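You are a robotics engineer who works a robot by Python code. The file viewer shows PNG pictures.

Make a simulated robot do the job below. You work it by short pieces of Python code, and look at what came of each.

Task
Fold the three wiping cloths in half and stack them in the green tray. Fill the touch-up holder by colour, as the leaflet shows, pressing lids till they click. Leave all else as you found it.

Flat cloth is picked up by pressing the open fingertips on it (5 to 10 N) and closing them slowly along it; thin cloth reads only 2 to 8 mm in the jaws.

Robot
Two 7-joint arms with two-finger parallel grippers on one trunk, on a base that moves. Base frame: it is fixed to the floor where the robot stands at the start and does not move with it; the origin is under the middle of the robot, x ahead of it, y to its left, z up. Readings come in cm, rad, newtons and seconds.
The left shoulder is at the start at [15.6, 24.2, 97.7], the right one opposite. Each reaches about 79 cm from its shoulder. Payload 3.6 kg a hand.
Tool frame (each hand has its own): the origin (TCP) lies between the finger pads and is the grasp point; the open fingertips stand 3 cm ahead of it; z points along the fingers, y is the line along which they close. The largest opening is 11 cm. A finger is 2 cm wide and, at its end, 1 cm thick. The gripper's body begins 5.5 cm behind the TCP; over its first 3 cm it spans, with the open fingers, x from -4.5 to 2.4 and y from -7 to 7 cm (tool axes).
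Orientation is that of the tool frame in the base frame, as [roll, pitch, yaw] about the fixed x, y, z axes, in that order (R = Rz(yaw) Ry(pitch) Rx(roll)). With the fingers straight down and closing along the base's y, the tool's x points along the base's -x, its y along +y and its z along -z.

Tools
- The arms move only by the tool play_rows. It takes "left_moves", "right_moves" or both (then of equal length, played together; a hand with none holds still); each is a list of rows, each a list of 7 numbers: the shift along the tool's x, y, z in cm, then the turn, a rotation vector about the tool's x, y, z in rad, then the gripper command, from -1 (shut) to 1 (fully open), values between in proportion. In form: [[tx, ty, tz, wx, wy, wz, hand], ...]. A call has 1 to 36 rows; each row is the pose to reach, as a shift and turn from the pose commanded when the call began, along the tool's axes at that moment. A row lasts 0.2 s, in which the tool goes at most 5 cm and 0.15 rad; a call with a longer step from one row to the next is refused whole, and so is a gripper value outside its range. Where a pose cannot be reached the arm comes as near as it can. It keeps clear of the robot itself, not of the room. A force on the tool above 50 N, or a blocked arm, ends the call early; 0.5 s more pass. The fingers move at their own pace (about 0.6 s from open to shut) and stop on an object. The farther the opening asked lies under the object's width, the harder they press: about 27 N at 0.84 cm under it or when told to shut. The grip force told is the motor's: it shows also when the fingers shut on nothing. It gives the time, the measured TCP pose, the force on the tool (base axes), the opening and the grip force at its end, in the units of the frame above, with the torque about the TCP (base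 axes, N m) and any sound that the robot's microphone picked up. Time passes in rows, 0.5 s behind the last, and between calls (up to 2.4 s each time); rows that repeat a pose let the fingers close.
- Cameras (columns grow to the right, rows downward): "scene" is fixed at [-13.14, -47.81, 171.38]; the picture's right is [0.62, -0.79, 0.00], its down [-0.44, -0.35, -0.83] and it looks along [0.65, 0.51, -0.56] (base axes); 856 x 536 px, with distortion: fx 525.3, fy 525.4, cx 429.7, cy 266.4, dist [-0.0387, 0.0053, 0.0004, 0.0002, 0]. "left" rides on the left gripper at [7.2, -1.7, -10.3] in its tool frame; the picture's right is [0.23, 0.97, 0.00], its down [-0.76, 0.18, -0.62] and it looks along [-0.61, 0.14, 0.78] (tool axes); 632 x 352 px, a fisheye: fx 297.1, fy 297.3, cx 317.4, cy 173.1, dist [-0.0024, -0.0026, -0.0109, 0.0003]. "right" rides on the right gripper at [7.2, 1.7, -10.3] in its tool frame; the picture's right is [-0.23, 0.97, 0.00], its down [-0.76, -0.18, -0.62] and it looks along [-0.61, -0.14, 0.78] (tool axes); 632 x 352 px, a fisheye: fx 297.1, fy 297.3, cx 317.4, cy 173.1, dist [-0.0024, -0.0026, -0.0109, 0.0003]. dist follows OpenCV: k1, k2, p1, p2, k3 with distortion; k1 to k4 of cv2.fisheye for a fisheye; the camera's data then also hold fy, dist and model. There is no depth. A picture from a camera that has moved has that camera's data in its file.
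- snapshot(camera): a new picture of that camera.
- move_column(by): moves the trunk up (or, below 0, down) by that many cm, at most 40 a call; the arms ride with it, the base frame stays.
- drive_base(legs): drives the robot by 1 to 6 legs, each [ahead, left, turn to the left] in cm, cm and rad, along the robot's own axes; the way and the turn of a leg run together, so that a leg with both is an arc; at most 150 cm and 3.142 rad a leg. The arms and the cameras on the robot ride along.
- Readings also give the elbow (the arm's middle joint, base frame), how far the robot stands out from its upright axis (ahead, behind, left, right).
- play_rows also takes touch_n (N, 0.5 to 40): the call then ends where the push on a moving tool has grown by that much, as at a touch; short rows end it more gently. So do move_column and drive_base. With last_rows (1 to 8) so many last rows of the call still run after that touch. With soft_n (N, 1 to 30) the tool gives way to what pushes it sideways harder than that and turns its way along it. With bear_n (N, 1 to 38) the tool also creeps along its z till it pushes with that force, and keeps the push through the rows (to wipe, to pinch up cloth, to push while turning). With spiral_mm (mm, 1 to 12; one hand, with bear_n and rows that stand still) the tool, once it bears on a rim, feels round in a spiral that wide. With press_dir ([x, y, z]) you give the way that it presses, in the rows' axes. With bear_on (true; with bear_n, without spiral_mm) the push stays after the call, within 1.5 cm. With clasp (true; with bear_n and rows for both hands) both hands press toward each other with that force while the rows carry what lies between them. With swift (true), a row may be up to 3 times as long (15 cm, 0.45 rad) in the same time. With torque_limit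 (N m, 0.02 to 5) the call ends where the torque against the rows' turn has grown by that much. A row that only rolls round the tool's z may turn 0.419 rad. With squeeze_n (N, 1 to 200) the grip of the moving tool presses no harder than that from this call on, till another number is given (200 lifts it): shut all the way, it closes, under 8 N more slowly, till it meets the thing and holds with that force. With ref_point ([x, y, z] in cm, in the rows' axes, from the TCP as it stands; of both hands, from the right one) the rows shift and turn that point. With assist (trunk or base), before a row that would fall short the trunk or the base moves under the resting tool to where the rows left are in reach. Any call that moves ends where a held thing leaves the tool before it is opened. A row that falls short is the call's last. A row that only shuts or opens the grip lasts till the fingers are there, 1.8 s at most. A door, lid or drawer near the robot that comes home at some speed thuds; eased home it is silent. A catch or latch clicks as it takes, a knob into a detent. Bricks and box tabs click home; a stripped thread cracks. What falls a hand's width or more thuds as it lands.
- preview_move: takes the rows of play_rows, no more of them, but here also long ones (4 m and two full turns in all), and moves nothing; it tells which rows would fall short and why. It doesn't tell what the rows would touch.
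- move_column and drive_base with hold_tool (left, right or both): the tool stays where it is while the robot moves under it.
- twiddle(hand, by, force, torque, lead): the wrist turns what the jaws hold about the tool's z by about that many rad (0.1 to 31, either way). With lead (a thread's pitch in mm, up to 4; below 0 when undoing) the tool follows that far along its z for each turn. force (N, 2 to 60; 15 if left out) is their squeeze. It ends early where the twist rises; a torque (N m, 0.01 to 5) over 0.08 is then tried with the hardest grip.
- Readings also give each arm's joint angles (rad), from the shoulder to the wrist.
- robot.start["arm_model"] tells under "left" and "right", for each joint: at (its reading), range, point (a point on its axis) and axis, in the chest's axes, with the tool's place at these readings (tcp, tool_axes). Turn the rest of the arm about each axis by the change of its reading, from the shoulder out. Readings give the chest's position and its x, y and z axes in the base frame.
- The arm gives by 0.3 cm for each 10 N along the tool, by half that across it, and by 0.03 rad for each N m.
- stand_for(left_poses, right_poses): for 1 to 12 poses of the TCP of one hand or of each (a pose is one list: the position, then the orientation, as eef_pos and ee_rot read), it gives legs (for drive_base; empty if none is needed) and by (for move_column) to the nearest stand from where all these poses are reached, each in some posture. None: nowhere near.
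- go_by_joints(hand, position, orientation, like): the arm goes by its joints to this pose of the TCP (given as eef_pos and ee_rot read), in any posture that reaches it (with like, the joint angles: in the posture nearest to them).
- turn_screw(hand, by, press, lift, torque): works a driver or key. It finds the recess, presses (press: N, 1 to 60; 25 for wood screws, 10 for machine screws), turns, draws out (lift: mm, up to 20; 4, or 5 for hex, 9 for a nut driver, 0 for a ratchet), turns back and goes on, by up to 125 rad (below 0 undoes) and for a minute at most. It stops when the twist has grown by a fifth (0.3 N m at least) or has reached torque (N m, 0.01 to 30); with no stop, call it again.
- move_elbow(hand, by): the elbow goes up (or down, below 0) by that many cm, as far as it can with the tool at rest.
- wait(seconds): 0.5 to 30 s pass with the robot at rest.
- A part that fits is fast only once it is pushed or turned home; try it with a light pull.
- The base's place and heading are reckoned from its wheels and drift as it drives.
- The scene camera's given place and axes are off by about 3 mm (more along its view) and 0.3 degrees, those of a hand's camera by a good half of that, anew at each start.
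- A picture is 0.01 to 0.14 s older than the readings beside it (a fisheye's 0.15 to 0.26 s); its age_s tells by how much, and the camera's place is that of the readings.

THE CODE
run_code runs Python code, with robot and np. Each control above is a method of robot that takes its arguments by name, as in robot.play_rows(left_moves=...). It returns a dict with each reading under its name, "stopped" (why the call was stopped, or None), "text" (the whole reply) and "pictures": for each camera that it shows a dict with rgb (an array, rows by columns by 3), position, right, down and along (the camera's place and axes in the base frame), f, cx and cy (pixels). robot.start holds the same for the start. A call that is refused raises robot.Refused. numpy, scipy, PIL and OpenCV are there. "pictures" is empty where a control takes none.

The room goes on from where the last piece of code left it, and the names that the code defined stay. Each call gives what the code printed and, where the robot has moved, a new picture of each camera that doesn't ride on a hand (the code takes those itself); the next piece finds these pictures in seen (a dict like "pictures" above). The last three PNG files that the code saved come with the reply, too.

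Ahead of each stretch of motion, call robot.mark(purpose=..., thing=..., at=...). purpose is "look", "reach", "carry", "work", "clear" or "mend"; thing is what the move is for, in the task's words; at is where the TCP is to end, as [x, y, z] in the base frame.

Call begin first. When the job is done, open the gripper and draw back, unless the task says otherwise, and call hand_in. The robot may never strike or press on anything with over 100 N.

Request:
begin()

```text
The code runs in /workdir/runs/start0.
time_s: 0.0
left_eef_pos: [46.45, 36.84, 99.72]
left_ee_rot: [3.14, 0.009, -3.141]
left_contact_force: [0.0, 0.0, 0.0]
left_wrist_torque: [0.0, 0.0, 0.0]
left_width: 11.01
left_grip_force: 0.0
left_joint angles: [0.295, 2.19, 0.401, 1.916, 2.861, -1.929, 1.138]
left_elbow: [20.11, 48.89, 116.4]
right_eef_pos: [39.19, -34.87, 100.15]
right_ee_rot: [-3.135, -0.007, 3.141]
right_contact_force: [0.0, 0.0, 0.0]
right_wrist_torque: [0.0, 0.0, 0.0]
right_width: 11.01
right_grip_force: 0.1
right_joint angles: [2.819, 1.33, -1.705, 2.152, -2.176, 2.756, 2.89]
right_elbow: [22.6, -53.8, 105.21]
trunk travel left (down, up): [-9.8, 66.5]
robot x, y, heading: [-0.24, 0.17, 0.002]
stands out: [52.0, 29.0, 57.0, 60.0]
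chest position: [13.78, 0.01, 98.42]
chest axes: [[0.9243, 0.0, -0.3818], [0.0, 1.0, 0.0], [0.3818, 0.0, 0.9243]]
at 0 s; pictures: scene
```

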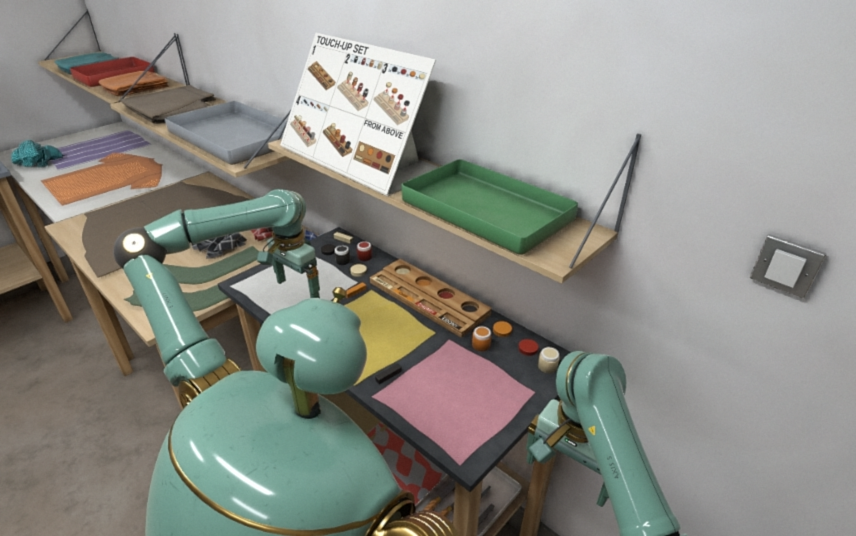

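```python
import numpy as np, cv2, os
from PIL import Image
print(robot.start.keys())
print(robot.start['arm_model'])
P={}
for c in ['scene','left','right']:
    r=robot.snapshot(camera=c); P[c]=r['pictures'][c]
    print({k:v for k,v in P[c].items() if k!='rgb'})
def save(a,n,box=None,s=1):
    if isinstance(a,dict): a=a['rgb']
    a=np.asarray(a)
    if box: a=a[box[1]:box[3],box[0]:box[2]]
    if s!=1: a=cv2.resize(a,None,fx=s,fy=s,interpolation=cv2.INTER_CUBIC)
    Image.fromarray(a).save(n)
save(P['scene'],'leaf.png',(270,20,450,200),6)
save(P['left'],'l.png',s=2);save(P['right'],'r.png',s=2)
```

```text
dict_keys(['stopped', 'text', 'time_s', 'left_eef_pos', 'left_ee_rot', 'left_contact_force', 'left_wrist_torque', 'left_width', 'left_grip_force', 'left_joint angles', 'left_elbow', 'right_eef_pos', 'right_ee_rot', 'right_contact_force', 'right_wrist_torque', 'right_width', 'right_grip_force', 'right_joint angles', 'right_elbow', 'trunk travel left (down, up)', 'robot x, y, heading', 'stands out', 'chest position', 'chest axes', 'pictures', 'arm_model'])
{'left': {'at': [0.29566, 2.19021, 0.40177, 1.91707, 2.86094, -1.92929, 1.13726], 'range': [[-1.15192, 2.96706], [-0.40143, 2.56563], [-2.56563, 2.56563], [0.03491, 2.51327], [-2.86234, 2.86234], [-2.86234, 2.86234], [-3.00197, 3.00197]], 'point': [[1.93, 17.37, 0.01], [1.93, 24.17, 0.01], [0.34, 31.79, 5.21], [-1.06, 48.91, 19.0], [6.61, 46.41, 24.33], [22.24, 36.82, 31.2], [24.38, 36.83, 26.13]], 'axis': [[0.0, -1.0, 0.0], [0.9564, 0.0, 0.2919], [0.1695, -0.8142, -0.5552], [0.5927, 0.5343, -0.6026], [-0.7982, 0.4898, -0.3508], [-0.9182, -0.3648, 0.154], [-0.3896, -0.0016, 0.921]], 'slides': [False, False, False, False, False, False, False], 'tcp': [29.64, 36.85, 13.7], 'tool_axes': [[-0.921, -0.0004, -0.3896], [-0.001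, 1.0, 0.0013], [0.3896, 0.0016, -0.921]]}, 'right': {'at': [2.81783, 1.32994, -1.70449, 2.15182, -2.17555, 2.75518, 2.89096], 'range': [[-1.15192, 2.96706], [-0.40143, 2.56563], [-2.56563, 2.56563], [0.03491, 2.51327], [-2.86234, 2.86234], [-2.86234, 2.86234], [-3.00197, 3.00197]], 'point': [[1.93, -17.37, 0.01], [1.93, -24.17, 0.01], [2.64, -33.26, 2.13], [5.55, -53.78, 9.6], [9.37, -49.04, 17.11], [15.63, -34.73, 28.93], [17.7, -34.77, 23.83]], 'axis': [[0.0, -1.0, 0.0], [0.9483, 0.0, -0.3175], [0.0757, -0.9711, 0.2262], [-0.8987, 0.0318, 0.4374], [0.3196, 0.7306, 0.6034], [0.3883, 0.8356, -0.3885], [0.3752, -0.0067, -0.9269]], 'slides': [False, False, False, False, False, False, False], 'tcp': [22.76, -34.86, 11.32], 'tool_axes': [[-0.9269, -0.0007, -0.3752], [0.0019, 1.0, -0.0065], [0.3752, -0.0067, -0.9269]]}}
{'position': array([-13.14, -47.81, 171.38]), 'right': array([ 0.6181, -0.7861,  0.    ]), 'down': array([-0.4423, -0.3477, -0.8267]), 'along': array([ 0.6499,  0.511 , -0.5626]), 'f': 525.3, 'cx': 429.7, 'cy': 266.4, 'fy': 525.4, 'dist': array([-0.0387,  0.0053,  0.0004,  0.0002,  0.    ]), 'model': 'radial', 'age_s': 0.097}
{'position': array([ 39.18,  35.08, 109.87]), 'right': array([-2.271e-01,  9.739e-01,  1.000e-04]), 'down': array([0.757 , 0.1765, 0.6292]), 'along': array([ 0.6127,  0.143 , -0.7772]), 'f': 297.1, 'cx': 317.4, 'cy': 173.1, 'fy': 297.3, 'dist': array([-0.0024, -0.0026, -0.0109,  0.0003]), 'model': 'fisheye', 'age_s': 0.18}
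{'position': array([ 32.07, -33.1 , 110.5 ]), 'right': array([ 0.227 ,  0.9739, -0.0081]), 'down': array([ 0.7666, -0.1736,  0.6182]), 'along': array([ 0.6007, -0.1465, -0.786 ]), 'f': 297.1, 'cx': 317.4, 'cy': 173.1, 'fy': 297.3, 'dist': array([-0.0024, -0.0026, -0.0109,  0.0003]), 'model': 'fisheye', 'age_s': 0.247}
at 0 s; pictures: leaf.png, l.png, r.png
```

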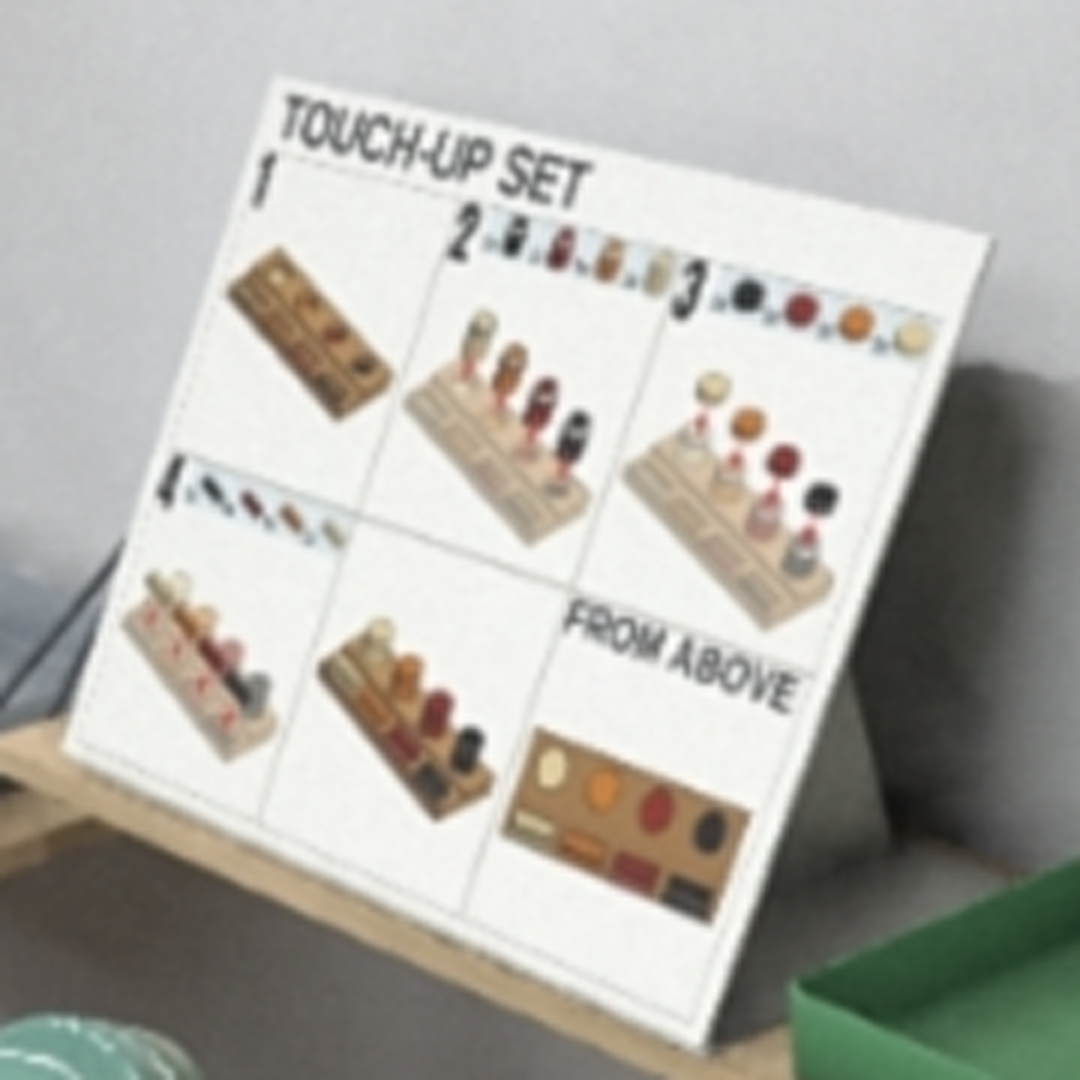

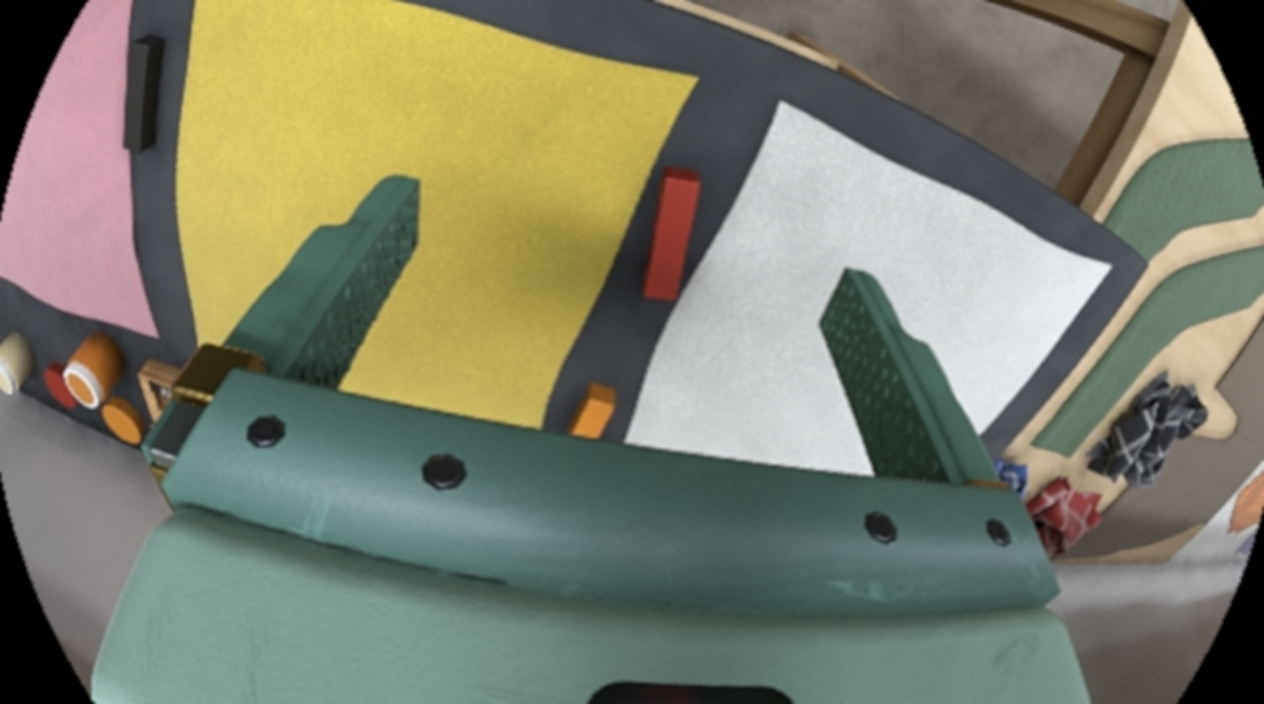

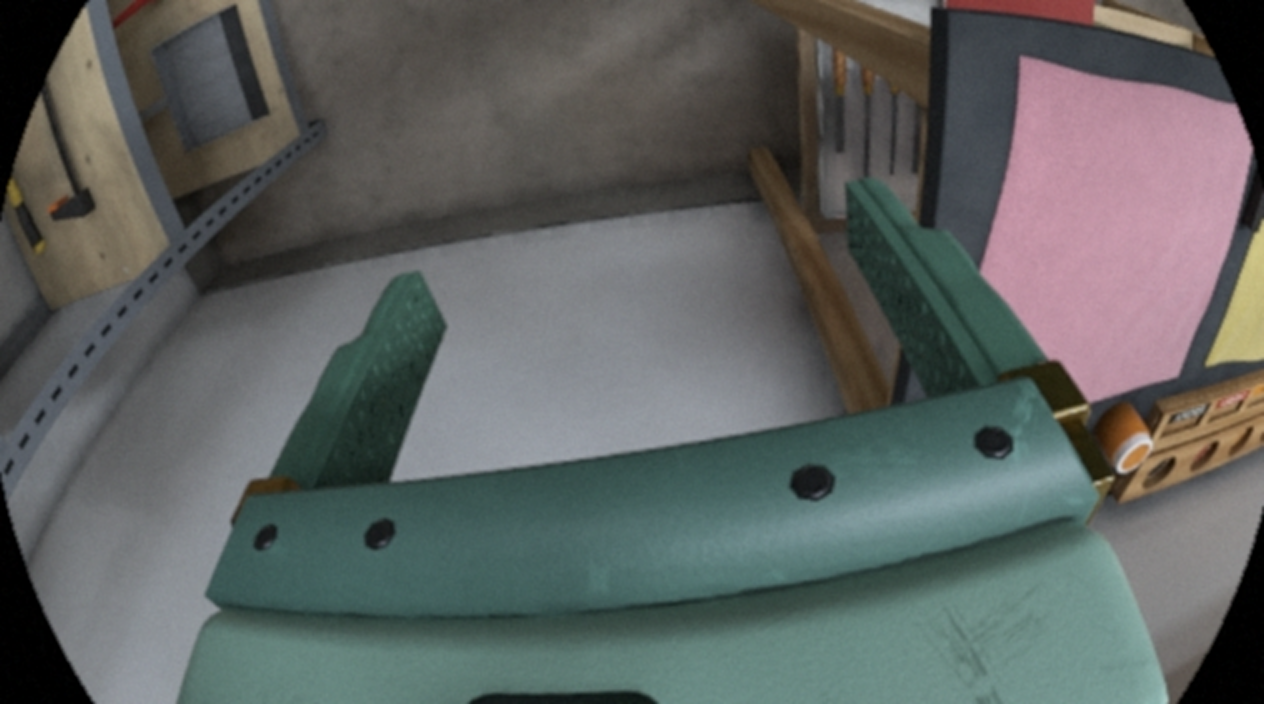

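```python
def snap(c,n=4):
    ps=[robot.snapshot(camera=c)['pictures'][c] for i in range(n)]
    p=dict(ps[-1]); p['rgb']=np.clip(np.mean([q['rgb'].astype(float) for q in ps],0)+.5,0,255).astype(np.uint8)
    return p
def Kof(p): return np.array([[p['f'],0,p['cx']],[0,p.get('fy',p['f']),p['cy']],[0,0,1.]])
def Rof(p):
    R=np.array([p['right'],p['down'],p['along']],float)
    u,s,vt=np.linalg.svd(R); return u@vt
def ray(p,u,v):
    pt=np.array([[[u,v]]],float)
    if p['model']=='fisheye': q=cv2.fisheye.undistortPoints(pt,Kof(p),np.array(p['dist'],float))
    else: q=cv2.undistortPoints(pt,Kof(p),np.array(p['dist'],float))
    d=Rof(p).T@np.array([q[0,0,0],q[0,0,1],1]); return d/np.linalg.norm(d)
def atz(p,u,v,z):
    d=ray(p,u,v);o=np.array(p['position']);return o+d*(z-o[2])/d[2]
def proj(p,X):
    X=np.atleast_2d(np.array(X,float));c=(X-p['position'])@Rof(p).T
    if p['model']=='fisheye':
        r=np.hypot(c[:,0],c[:,1]);th=np.arctan2(r,c[:,2]);k=p['dist']
        td=th*(1+k[0]*th**2+k[1]*th**4+k[2]*th**6+k[3]*th**8)
        s=td/np.maximum(r,1e-9)
        return np.c_[c[:,0]*s*p['f']+p['cx'],c[:,1]*s*p['fy']+p['cy']]
    q,_=cv2.projectPoints(c.reshape(-1,1,3),np.zeros(3),np.zeros(3),Kof(p),np.array(p['dist'],float));return q.reshape(-1,2)
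def tri(obs):
    A=np.zeros((3,3));b=np.zeros(3)
    for p,u,v in obs:
        d=ray(p,u,v);M=np.eye(3)-np.outer(d,d);A+=M;b+=M@p['position']
    X=np.linalg.solve(A,b)
    return X.round(2),[np.round(proj(p,X)[0]-[u,v],1) for p,u,v in obs]
def crop(p,n,box,s,step=10):
    a=p['rgb'][box[1]:box[3],box[0]:box[2]]
    a=cv2.resize(a,None,fx=s,fy=s,interpolation=cv2.INTER_CUBIC).copy()
    for u in range(int(np.ceil(box[0]/step)*step),box[2],step):
        x=int((u-box[0]+.5)*s);cv2.line(a,(x,0),(x,8),(255,0,255),1);cv2.putText(a,str(u),(x-12,20),0,.4,(255,0,255),1)
    for v in range(int(np.ceil(box[1]/step)*step),box[3],step):
        y=int((v-box[1]+.5)*s);cv2.line(a,(0,y),(8,y),(255,0,255),1);cv2.putText(a,str(v),(10,y+4),0,.4,(255,0,255),1)
    Image.fromarray(a).save(n)
S0=snap('scene',10);L0=snap('left',6);R0=snap('right',6)
crop(S0,'a.png',(210,210,430,340),6)
crop(S0,'b.png',(350,250,580,400),6)
crop(S0,'c.png',(380,130,640,300),5)
```

```text
at 0 s; pictures: a.png, b.png, c.png
```

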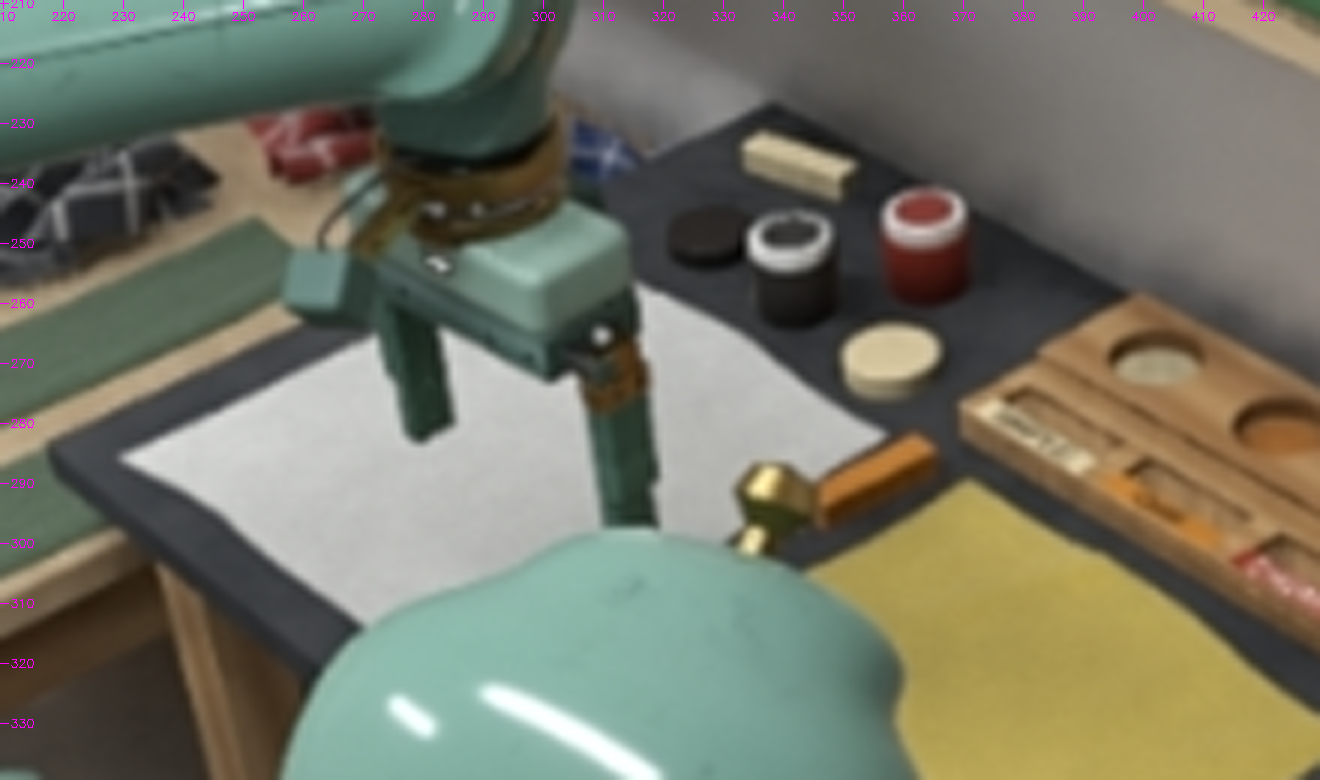

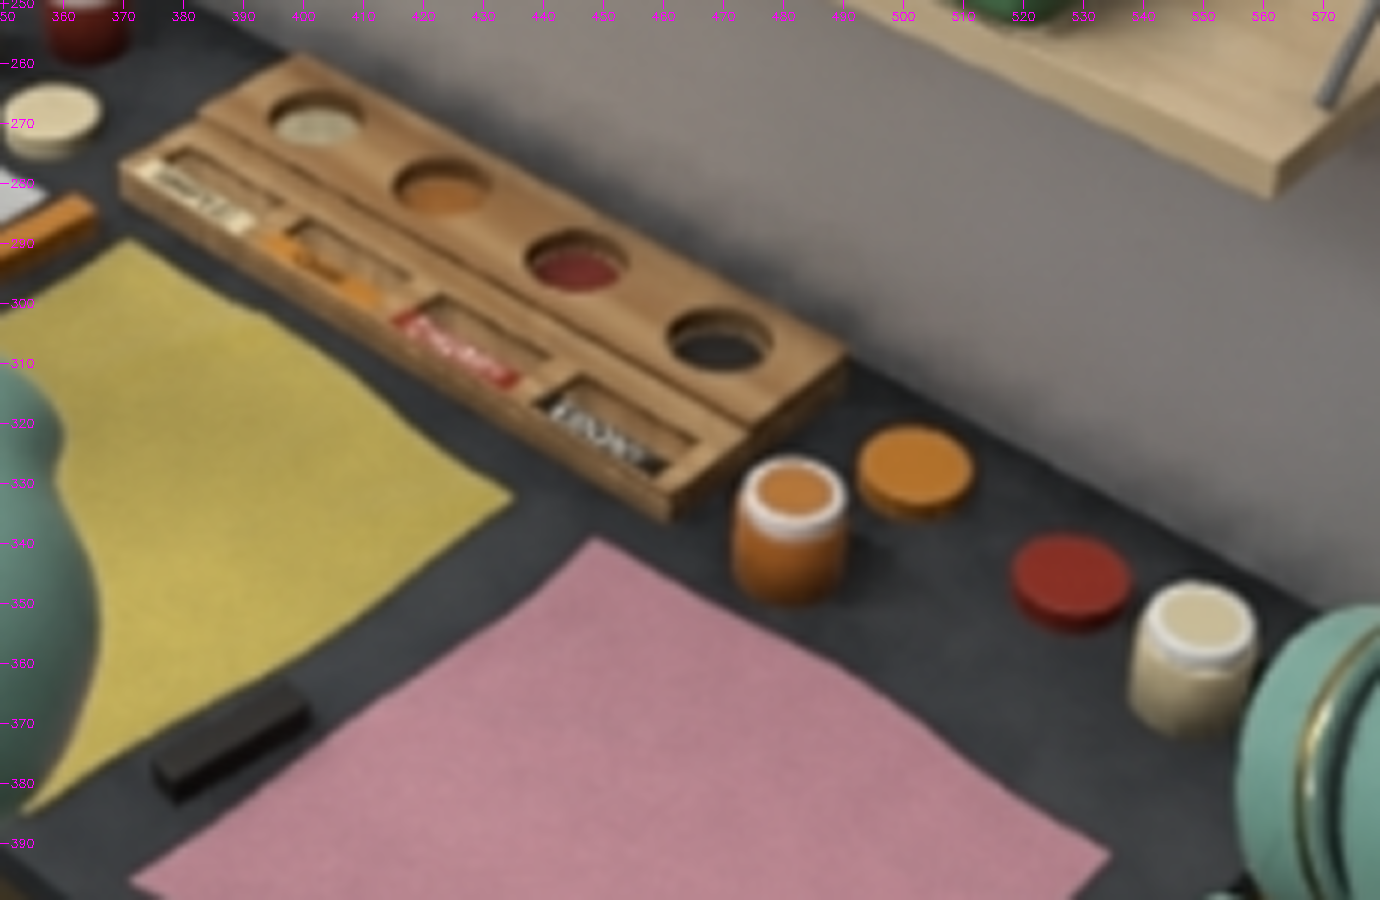

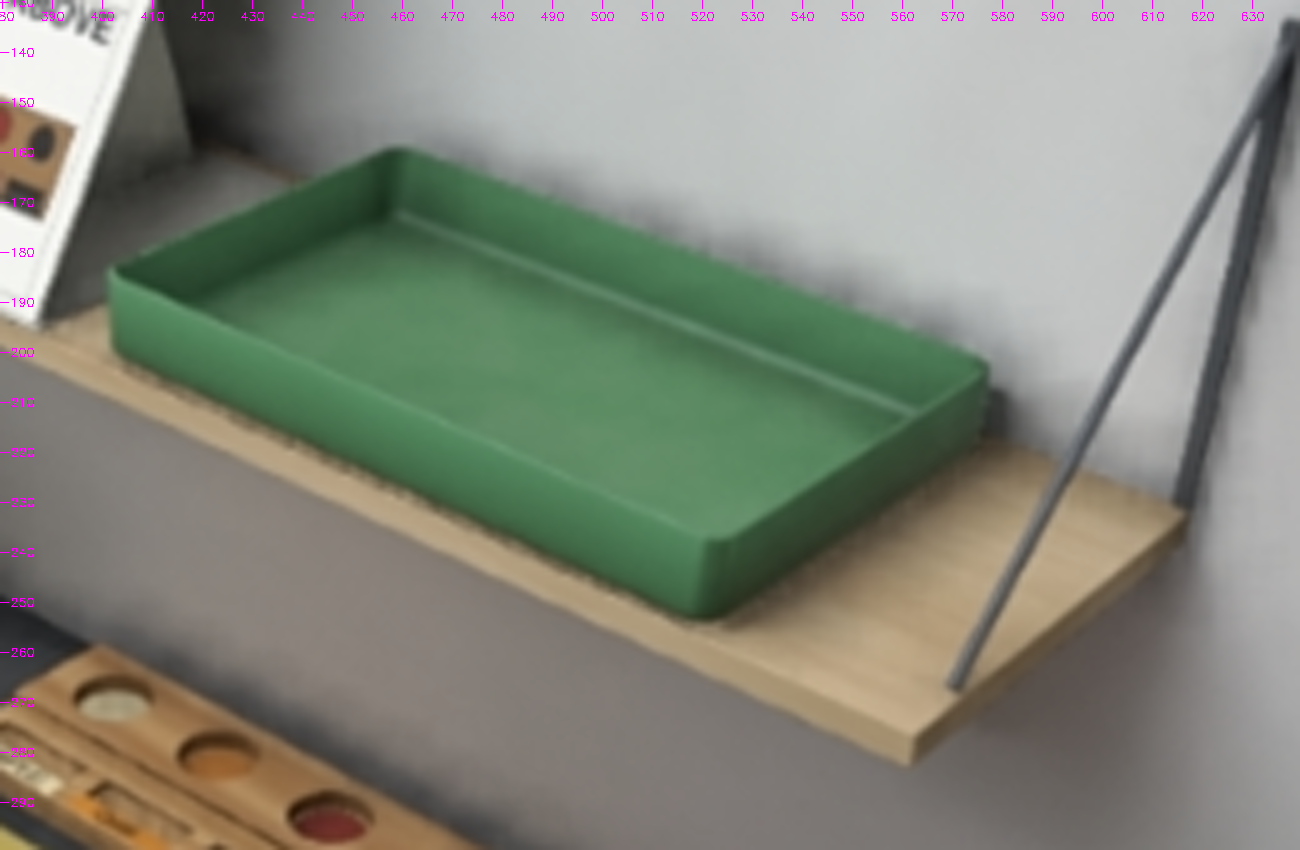

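```python
crop(L0,'a.png',(0,0,320,240),4,20)
crop(L0,'b.png',(300,0,632,260),4,20)
crop(R0,'c.png',(420,0,632,270),5,10)
# first triangulation
print('white near-left',tri([(S0,229.3,285.8),(L0,556,133)]))
print('pink far-left',tri([(S0,448.5,339),(L0,79,169),(R0,591,187)]))
print('pink near-right',tri([(S0,460,464),(R0,510,28)]))
print('orange pot top',tri([(S0,481.5,331.5),(L0,41,193),(R0,566,226)]))
```

```text
white near-left (array([47.01, 73.08, 80.98]), [array([1.3, 1.6]), array([3.1, 2. ])])
pink far-left (array([65.45,  7.46, 84.56]), [array([2.2, 0.3]), array([ 1.6, -2.5]), array([2.4, 0.8])])
pink near-right (array([ 39.45, -14.01,  82.25]), [array([0.2, 1.4]), array([1.9, 1.5])])
orange pot top (array([68.89,  0.11, 88.24]), [array([3.1, 1.4]), array([ 1.6, -1.6]), array([4.2, 0.9])])
at 0 s; pictures: a.png, b.png, c.png
```

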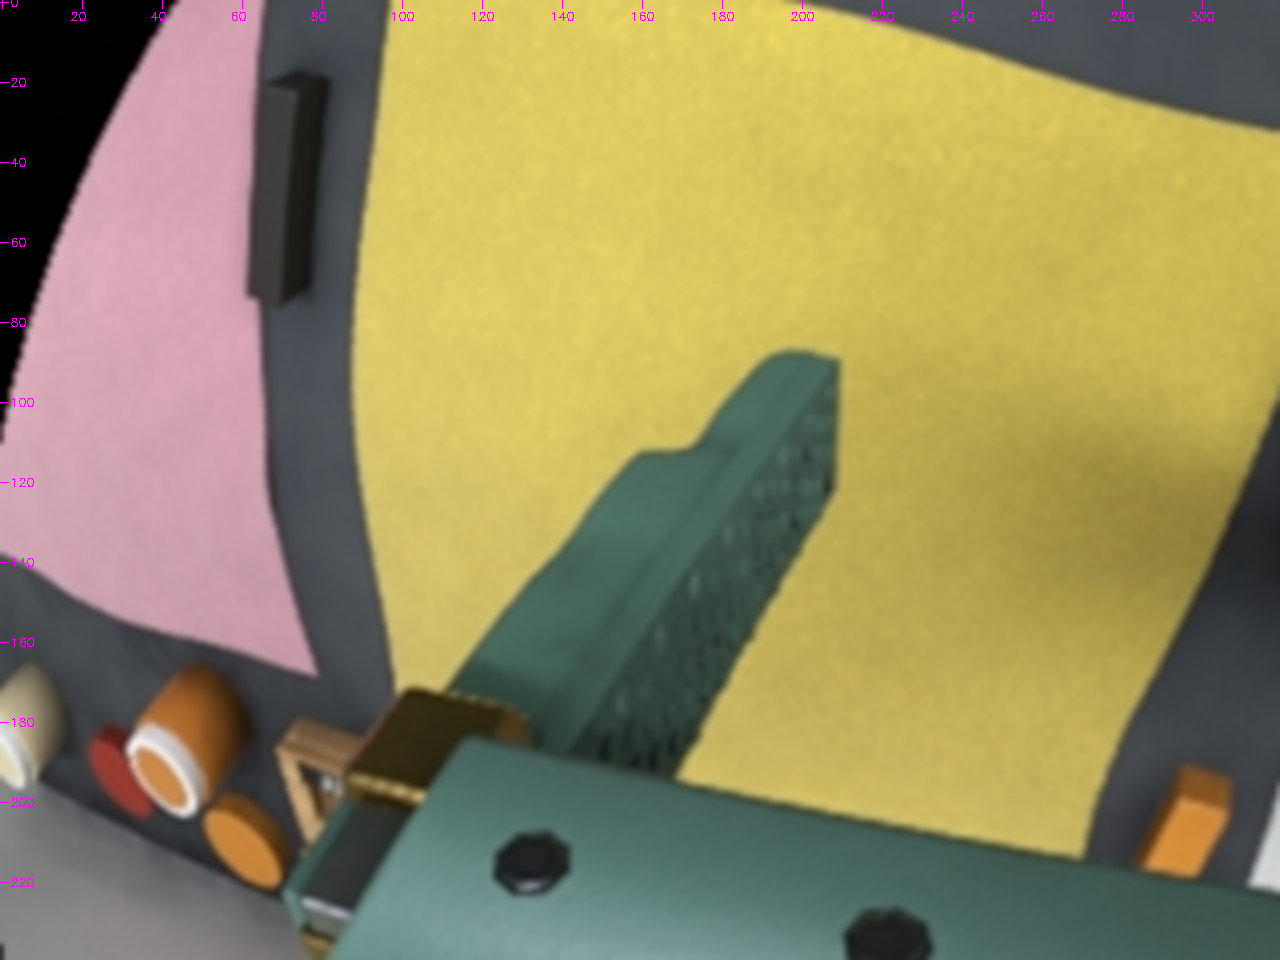

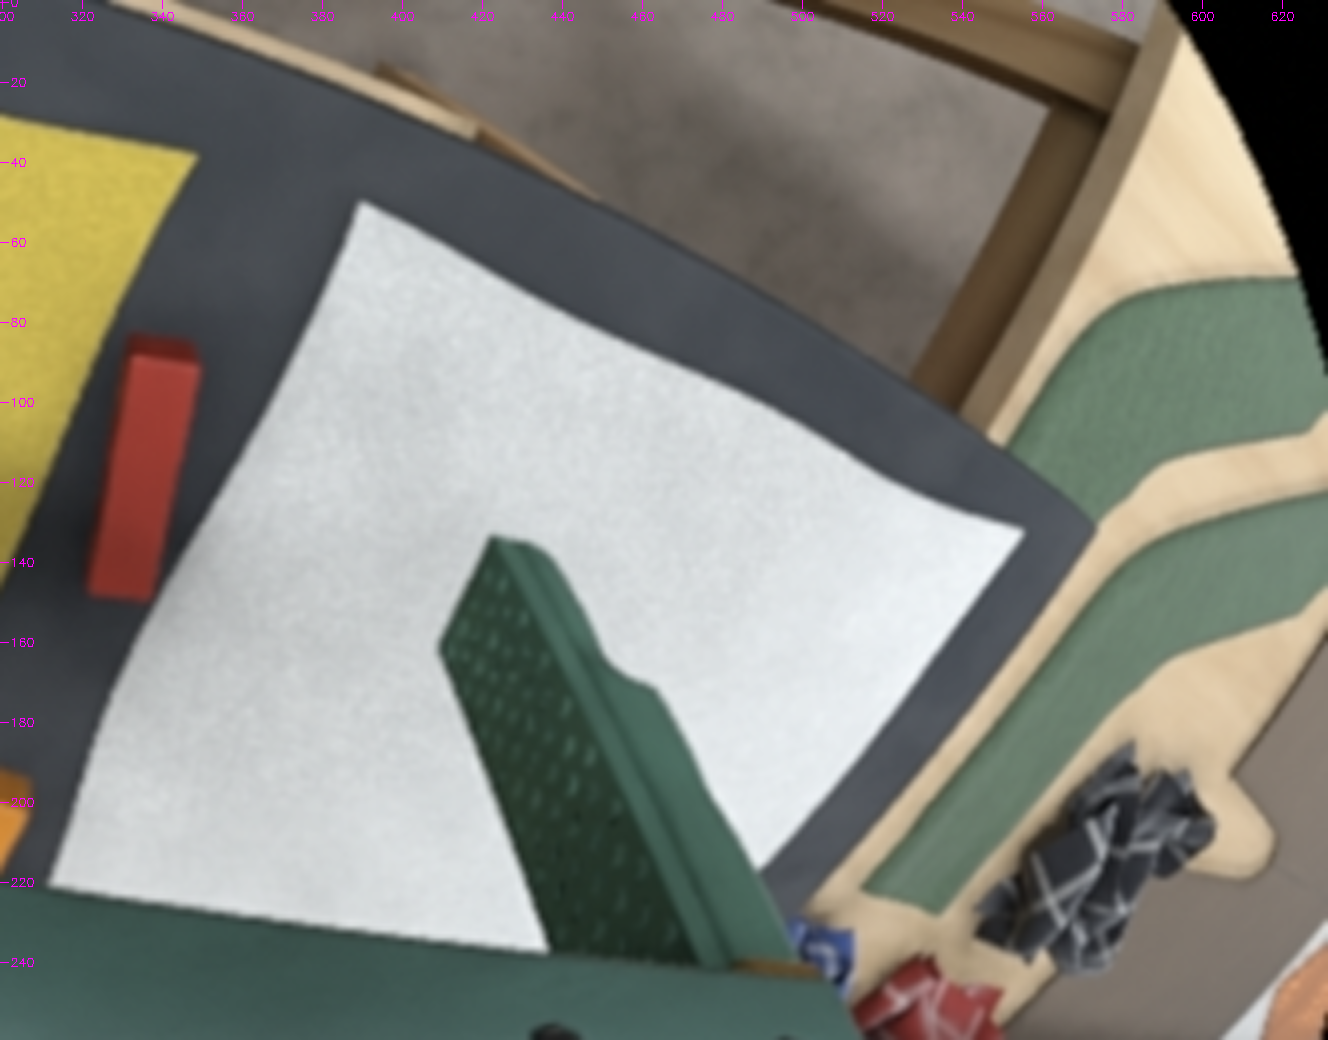

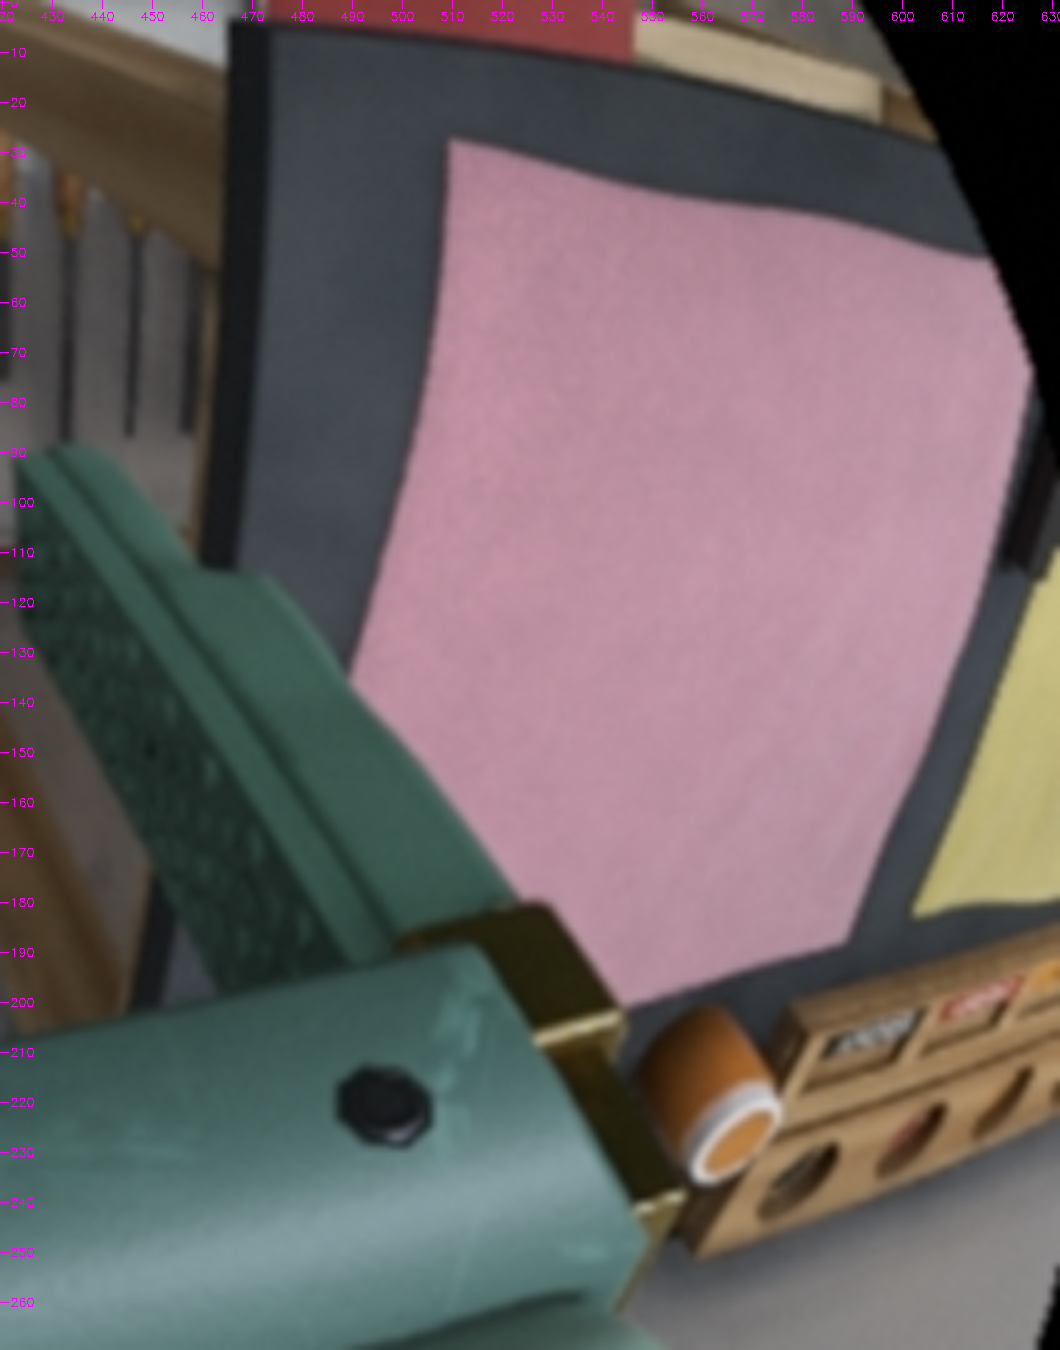

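```python
crop(S0,'a.png',(340,340,570,536),6)
crop(S0,'b.png',(130,20,480,210),4,20)
for z in (82,83,84):
  print(z)
  for n,u,v in [('tbl near-left',218,283),('tbl far-left',338,226.5),('tbl near-right',470,489),('tbl back edge',560,345),('tbl back edge2',390,254)]:
    print(n,atz(S0,u,v,z).round(1))
```

```text
82
tbl near-left [45.3 76.5 82. ]
tbl far-left [89.8 72.9 82. ]
tbl near-right [ 36.6 -18.3  82. ]
tbl back edge [ 82.8 -13.5  82. ]
tbl back edge2 [87.8 47.4 82. ]
83
tbl near-left [44.7 75.1 83. ]
tbl far-left [88.6 71.6 83. ]
tbl near-right [ 36.  -18.6  83. ]
tbl back edge [ 81.8 -13.9  83. ]
tbl back edge2 [86.7 46.4 83. ]
84
tbl near-left [44.  73.7 84. ]
tbl far-left [87.5 70.2 84. ]
tbl near-right [ 35.5 -19.   84. ]
tbl back edge [ 80.7 -14.3  84. ]
tbl back edge2 [85.6 45.3 84. ]
at 0 s; pictures: a.png, b.png
```

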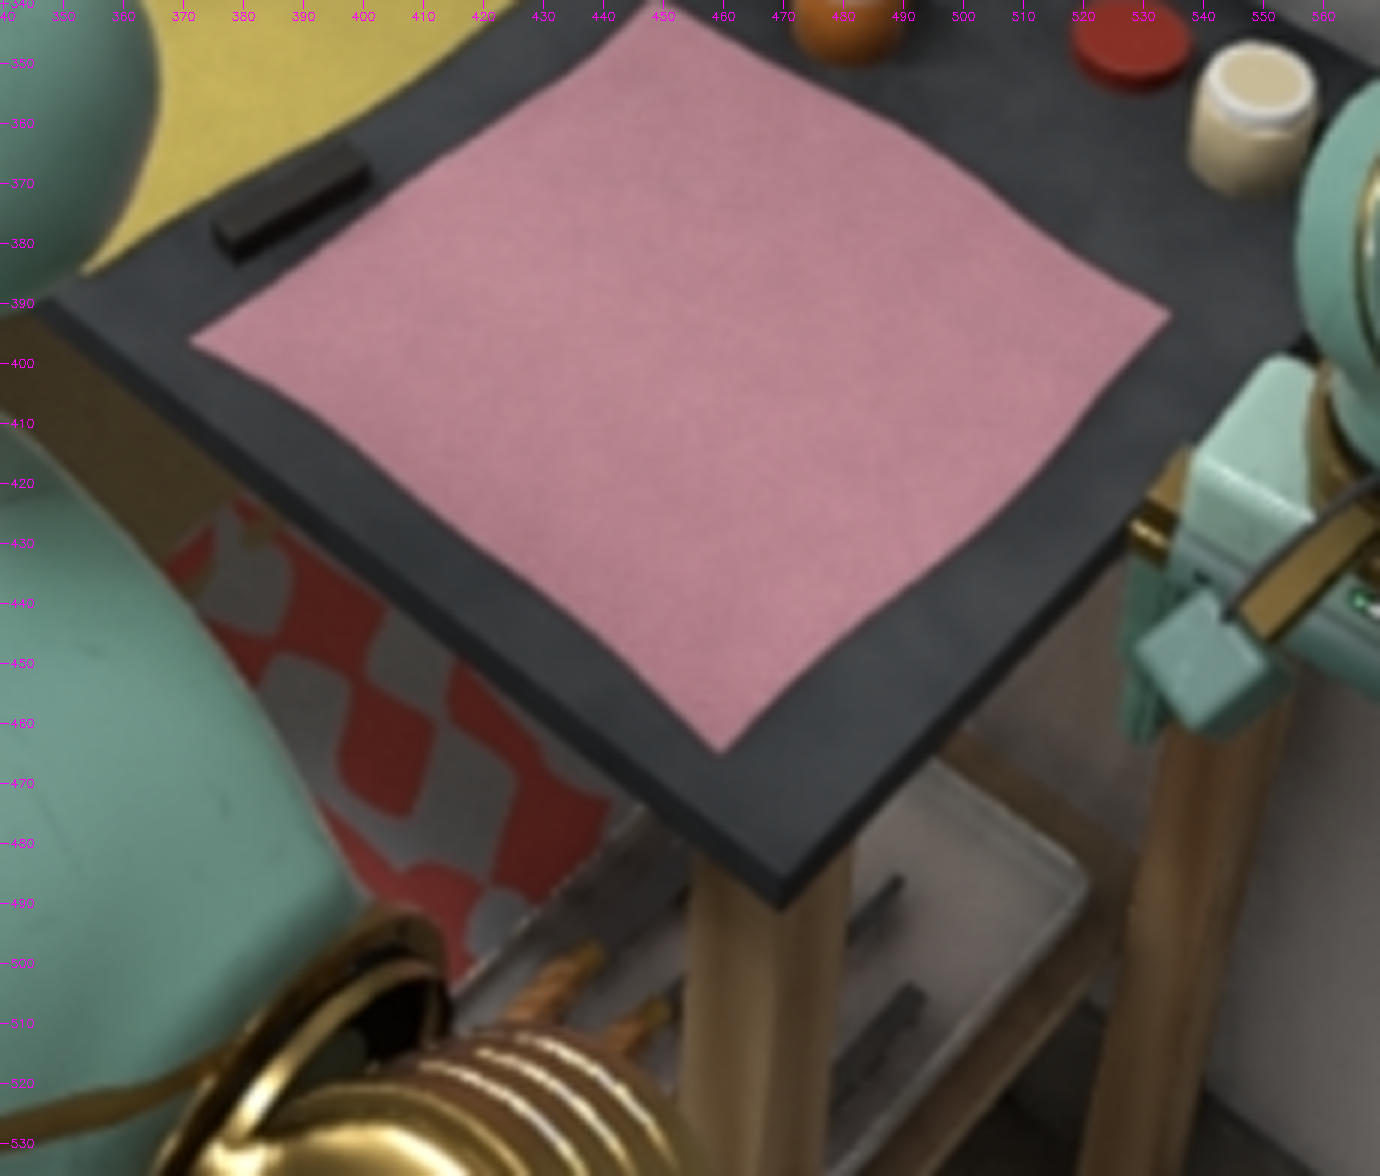

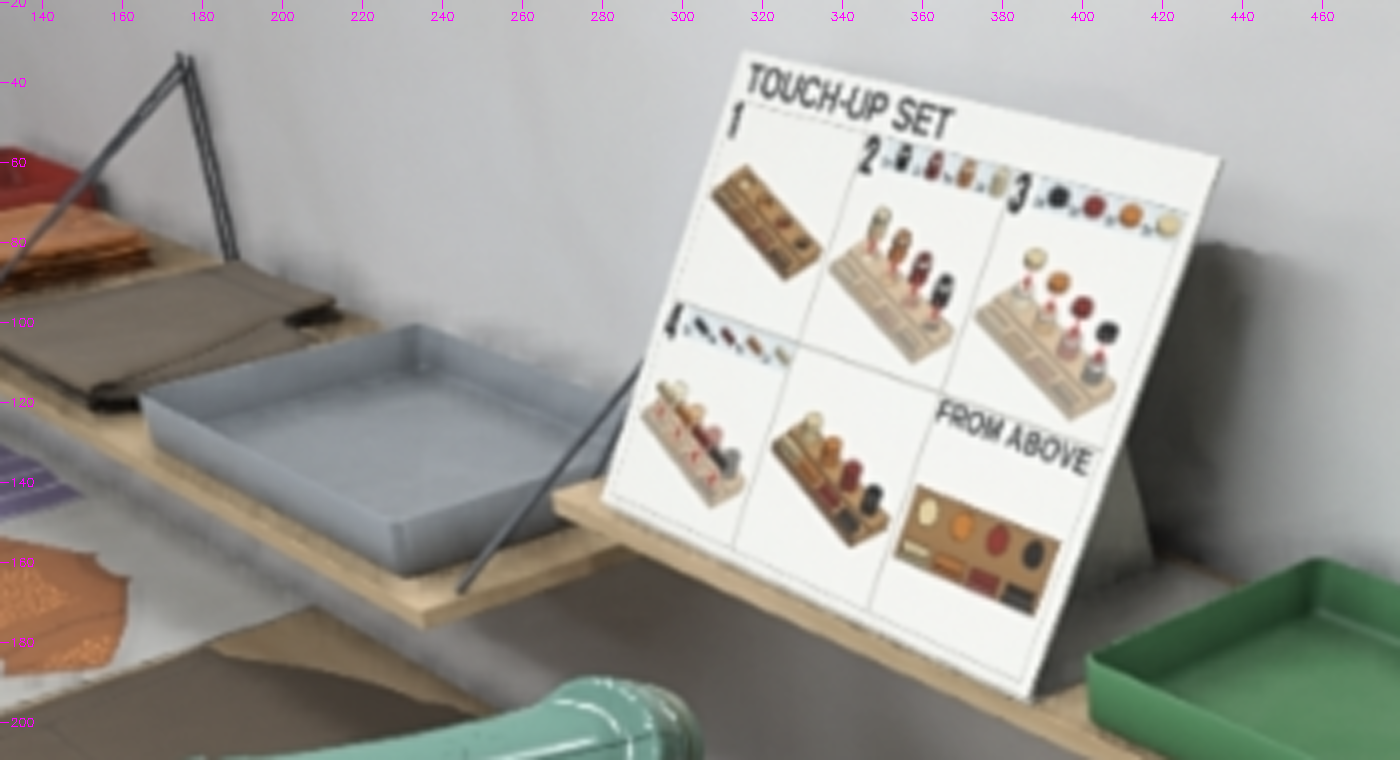

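```python
from scipy.optimize import least_squares
from scipy.spatial.transform import Rotation as Rot
def adj(p,d):
    q=dict(p);R=Rof(p)@Rot.from_rotvec(d[3:]).as_matrix().T
    q['position']=np.array(p['position'])+d[:3];q['right'],q['down'],q['along']=R;return q
cams={'S':S0,'L':L0,'R':R0}
pts=[ # name, height above table or None, obs
('wNL',0.1,{'S':(229.0,285.8),'L':(555.5,132.7)}),
('tNL',0,{'S':(218,283.5),'L':(573,131)}),
('pFL',0.1,{'S':(448.5,338.6),'L':(78.9,168.4),'R':(589,187.7)}),
('pNR',0.1,{'S':(459.6,465.2),'R':(509.2,27.0)}),
('yFR',0.1,{'S':(435.2,332.2),'R':(602,183)}),
('tNR',0,{'S':(469.8,486.3),'R':(473.5,5)}),
('bk1',None,{'S':(378.7,379.5),'L':(66,20.3)}),
('bk2',None,{'S':(396.8,363.0),'L':(69,75.8)}),
('olid',None,{'S':(502,327.0),'L':(59.3,211)}),
('opot',None,{'S':(481.6,331.6),'L':(40.2,193.6),'R':(566.8,227.7)}),
('hNR',None,{'S':(461,332),'L':(68.5,186.5),'R':(581,204)}),
('hFR',None,{'S':(491,308.3),'R':(559,251)}),
('hole4',None,{'S':(469.2,306),'R':(579,235.7)}),
('hole3',None,{'S':(445.5,292.8),'R':(601.7,227.5)}),
]
def unpack(x):
    C={k:adj(cams[k],x[6*i:6*i+6]) for i,k in enumerate('SLR')};return C,x[18],x[19:].reshape(-1,3)
def res(x):
    C,z,X=unpack(x);r=[]
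    for (n,h,o),Y in zip(pts,X):
        for k,uv in o.items(): r+=list((proj(C[k],Y)[0]-uv)/0.6)
        if h is not None: r.append((Y[2]-z-h)/0.05)
    for i,(sp,sr) in enumerate([(.35,.005),(.4,.006),(.4,.006)]):
        r+=list(x[6*i:6*i+3]/sp)+list(x[6*i+3:6*i+6]/sr)
    return np.array(r)
x0=np.r_[np.zeros(18),83,np.array([tri([(cams[k],*uv) for k,uv in o.items()])[0] for n,h,o in pts]).ravel()]
s=least_squares(res,x0,loss='soft_l1');C,zt,X=unpack(s.x)
print(s.cost,zt,s.x[:18].reshape(3,6).round(4))
for (n,h,o),Y in zip(pts,X): print(n,Y.round(2),{k:(proj(C[k],Y)[0]-uv).round(1) for k,uv in o.items()})
```

```text
7.860758896434945 84.04870046456574 [[ 0.2752 -0.1052 -0.0546 -0.0048 -0.0006 -0.0063]
 [-0.118   0.2774 -0.1466  0.0021  0.0011  0.0026]
 [-0.187  -0.0993  0.2436  0.0023 -0.0034 -0.0012]]
wNL [45.82 68.19 84.15] {'S': array([ 0.2, -0.1]), 'L': array([ 0.1, -0.1])}
tNL [44.48 71.7  84.05] {'S': array([-0.1,  0.1]), 'L': array([-0.1,  0.1])}
pFL [66.06  7.13 84.15] {'S': array([-0.2,  0.1]), 'L': array([-0.1,  0.2]), 'R': array([-0.1, -0. ])}
pNR [ 38.69 -15.49  84.15] {'S': array([-0.2, -0. ]), 'R': array([-0.1,  0.1])}
yFR [65.99 11.15 84.15] {'S': array([-0.1, -0.1]), 'R': array([-0.2, -0.1])}
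tNR [ 36.34 -19.54  84.04] {'S': array([ 0.2, -0.2]), 'R': array([ 0. , -0.1])}
bk1 [44.74 10.64 85.31] {'S': array([-0.1,  0.1]), 'L': array([-0. ,  0.1])}
bk2 [51.05 10.7  85.52] {'S': array([ 0.2, -0.2]), 'L': array([ 0. , -0.1])}
olid [76.83 -1.52 85.1 ] {'S': array([-0.1,  0.3]), 'L': array([-0. ,  0.2])}
opot [69.35 -0.23 88.21] {'S': array([ 0.3, -0.1]), 'L': array([-0.1,  0.2]), 'R': array([ 0.1, -0.4])}
hNR [68.58  5.08 85.64] {'S': array([0.3, 0.2]), 'L': array([ 0.3, -0.8]), 'R': array([0.5, 2.3])}
hFR [79.84  3.75 86.6 ] {'S': array([-0.1,  0. ]), 'R': array([-0.1,  0.1])}
hole4 [77.84  9.05 86.03] {'S': array([ 0.1, -0. ]), 'R': array([ 0. , -0.1])}
hole3 [78.43 17.17 86.13] {'S': array([-0.1,  0. ]), 'R': array([-0. ,  0.1])}
at 0 s; pictures: none, as the robot has not moved
```

```python
ZT=84.05
dS=s.x[:6].copy();dL=s.x[6:12].copy();dR=s.x[12:18].copy()
S=C['S'];L=C['L'];R=C['R']
def top(p,z,box,s=10,name=None,step=5):
    x0,x1,y0,y1=box
    xs=np.arange(x1,x0,-1/s);ys=np.arange(y1,y0,-1/s)
    XX,YY=np.meshgrid(xs,ys,indexing='ij')
    Pw=np.c_[XX.ravel(),YY.ravel(),np.full(XX.size,z)]
    uv=proj(p,Pw).astype(np.float32)
    c=(Pw-p['position'])@Rof(p).T
    uv[c[:,2]<0.2*np.linalg.norm(c,axis=1)]=-10
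    a=cv2.remap(p['rgb'],uv[:,0].reshape(XX.shape),uv[:,1].reshape(XX.shape),cv2.INTER_CUBIC).copy()
    if name:
        b=a.copy()
        for x in np.arange(np.ceil(x0/step)*step,x1,step):
            r=int(round((x1-x)*s));cv2.line(b,(0,r),(b.shape[1],r),(0,255,255),1);cv2.putText(a,'%g'%x,(2,r-2),0,.45,(255,0,255),1);cv2.putText(b,'%g'%x,(2,r-2),0,.45,(255,0,255),1)
        for y in np.arange(np.ceil(y0/step)*step,y1,step):
            r=int(round((y1-y)*s));cv2.line(b,(r,0),(r,b.shape[0]),(0,255,255),1);cv2.putText(a,'%g'%y,(r+2,12),0,.45,(255,0,255),1);cv2.putText(b,'%g'%y,(r+2,12),0,.45,(255,0,255),1)
        Image.fromarray(cv2.addWeighted(a,.75,b,.25,0)).save(name)
    return a
top(S,ZT,(30,92,-25,78),13,'a.png');top(L,ZT,(30,92,-25,78),13,'b.png')
for n,u,v,z in [('tbl far-left',338,226.5,ZT),('tbl back',560,345,ZT),('tbl back2',390,254,ZT)]:
    print(n,atz(S,u,v,z).round(1))
for z in (108,110,112,114,116,118,120):
    print(z,[atz(S,u,v,z).round(1)[:2] for u,v in [(562,277),(617,232),(267.5,143),(420,159)]])
```

```text
tbl far-left [87.9 68.2 84. ]
tbl back [ 81.  -15.5  84. ]
tbl back2 [85.9 43.6 84. ]
108 [array([ 74.4, -15.4]), array([ 99.4, -17.5]), array([84.1, 94.2]), array([104.4,  46.5])]
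110 [array([ 71.6, -16.4]), array([ 95.9, -18.5]), array([81. , 89.7]), array([100.7,  43.6])]
112 [array([ 68.8, -17.5]), array([ 92.3, -19.5]), array([78. , 85.2]), array([97. , 40.6])]
114 [array([ 66.1, -18.5]), array([ 88.8, -20.4]), array([74.9, 80.7]), array([93.3, 37.6])]
116 [array([ 63.3, -19.5]), array([ 85.2, -21.4]), array([71.9, 76.2]), array([89.6, 34.6])]
118 [array([ 60.6, -20.6]), array([ 81.7, -22.3]), array([68.8, 71.7]), array([85.9, 31.6])]
120 [array([ 57.8, -21.6]), array([ 78.2, -23.3]), array([65.7, 67.3]), array([82.2, 28.6])]
at 0 s; pictures: a.png, b.png
```

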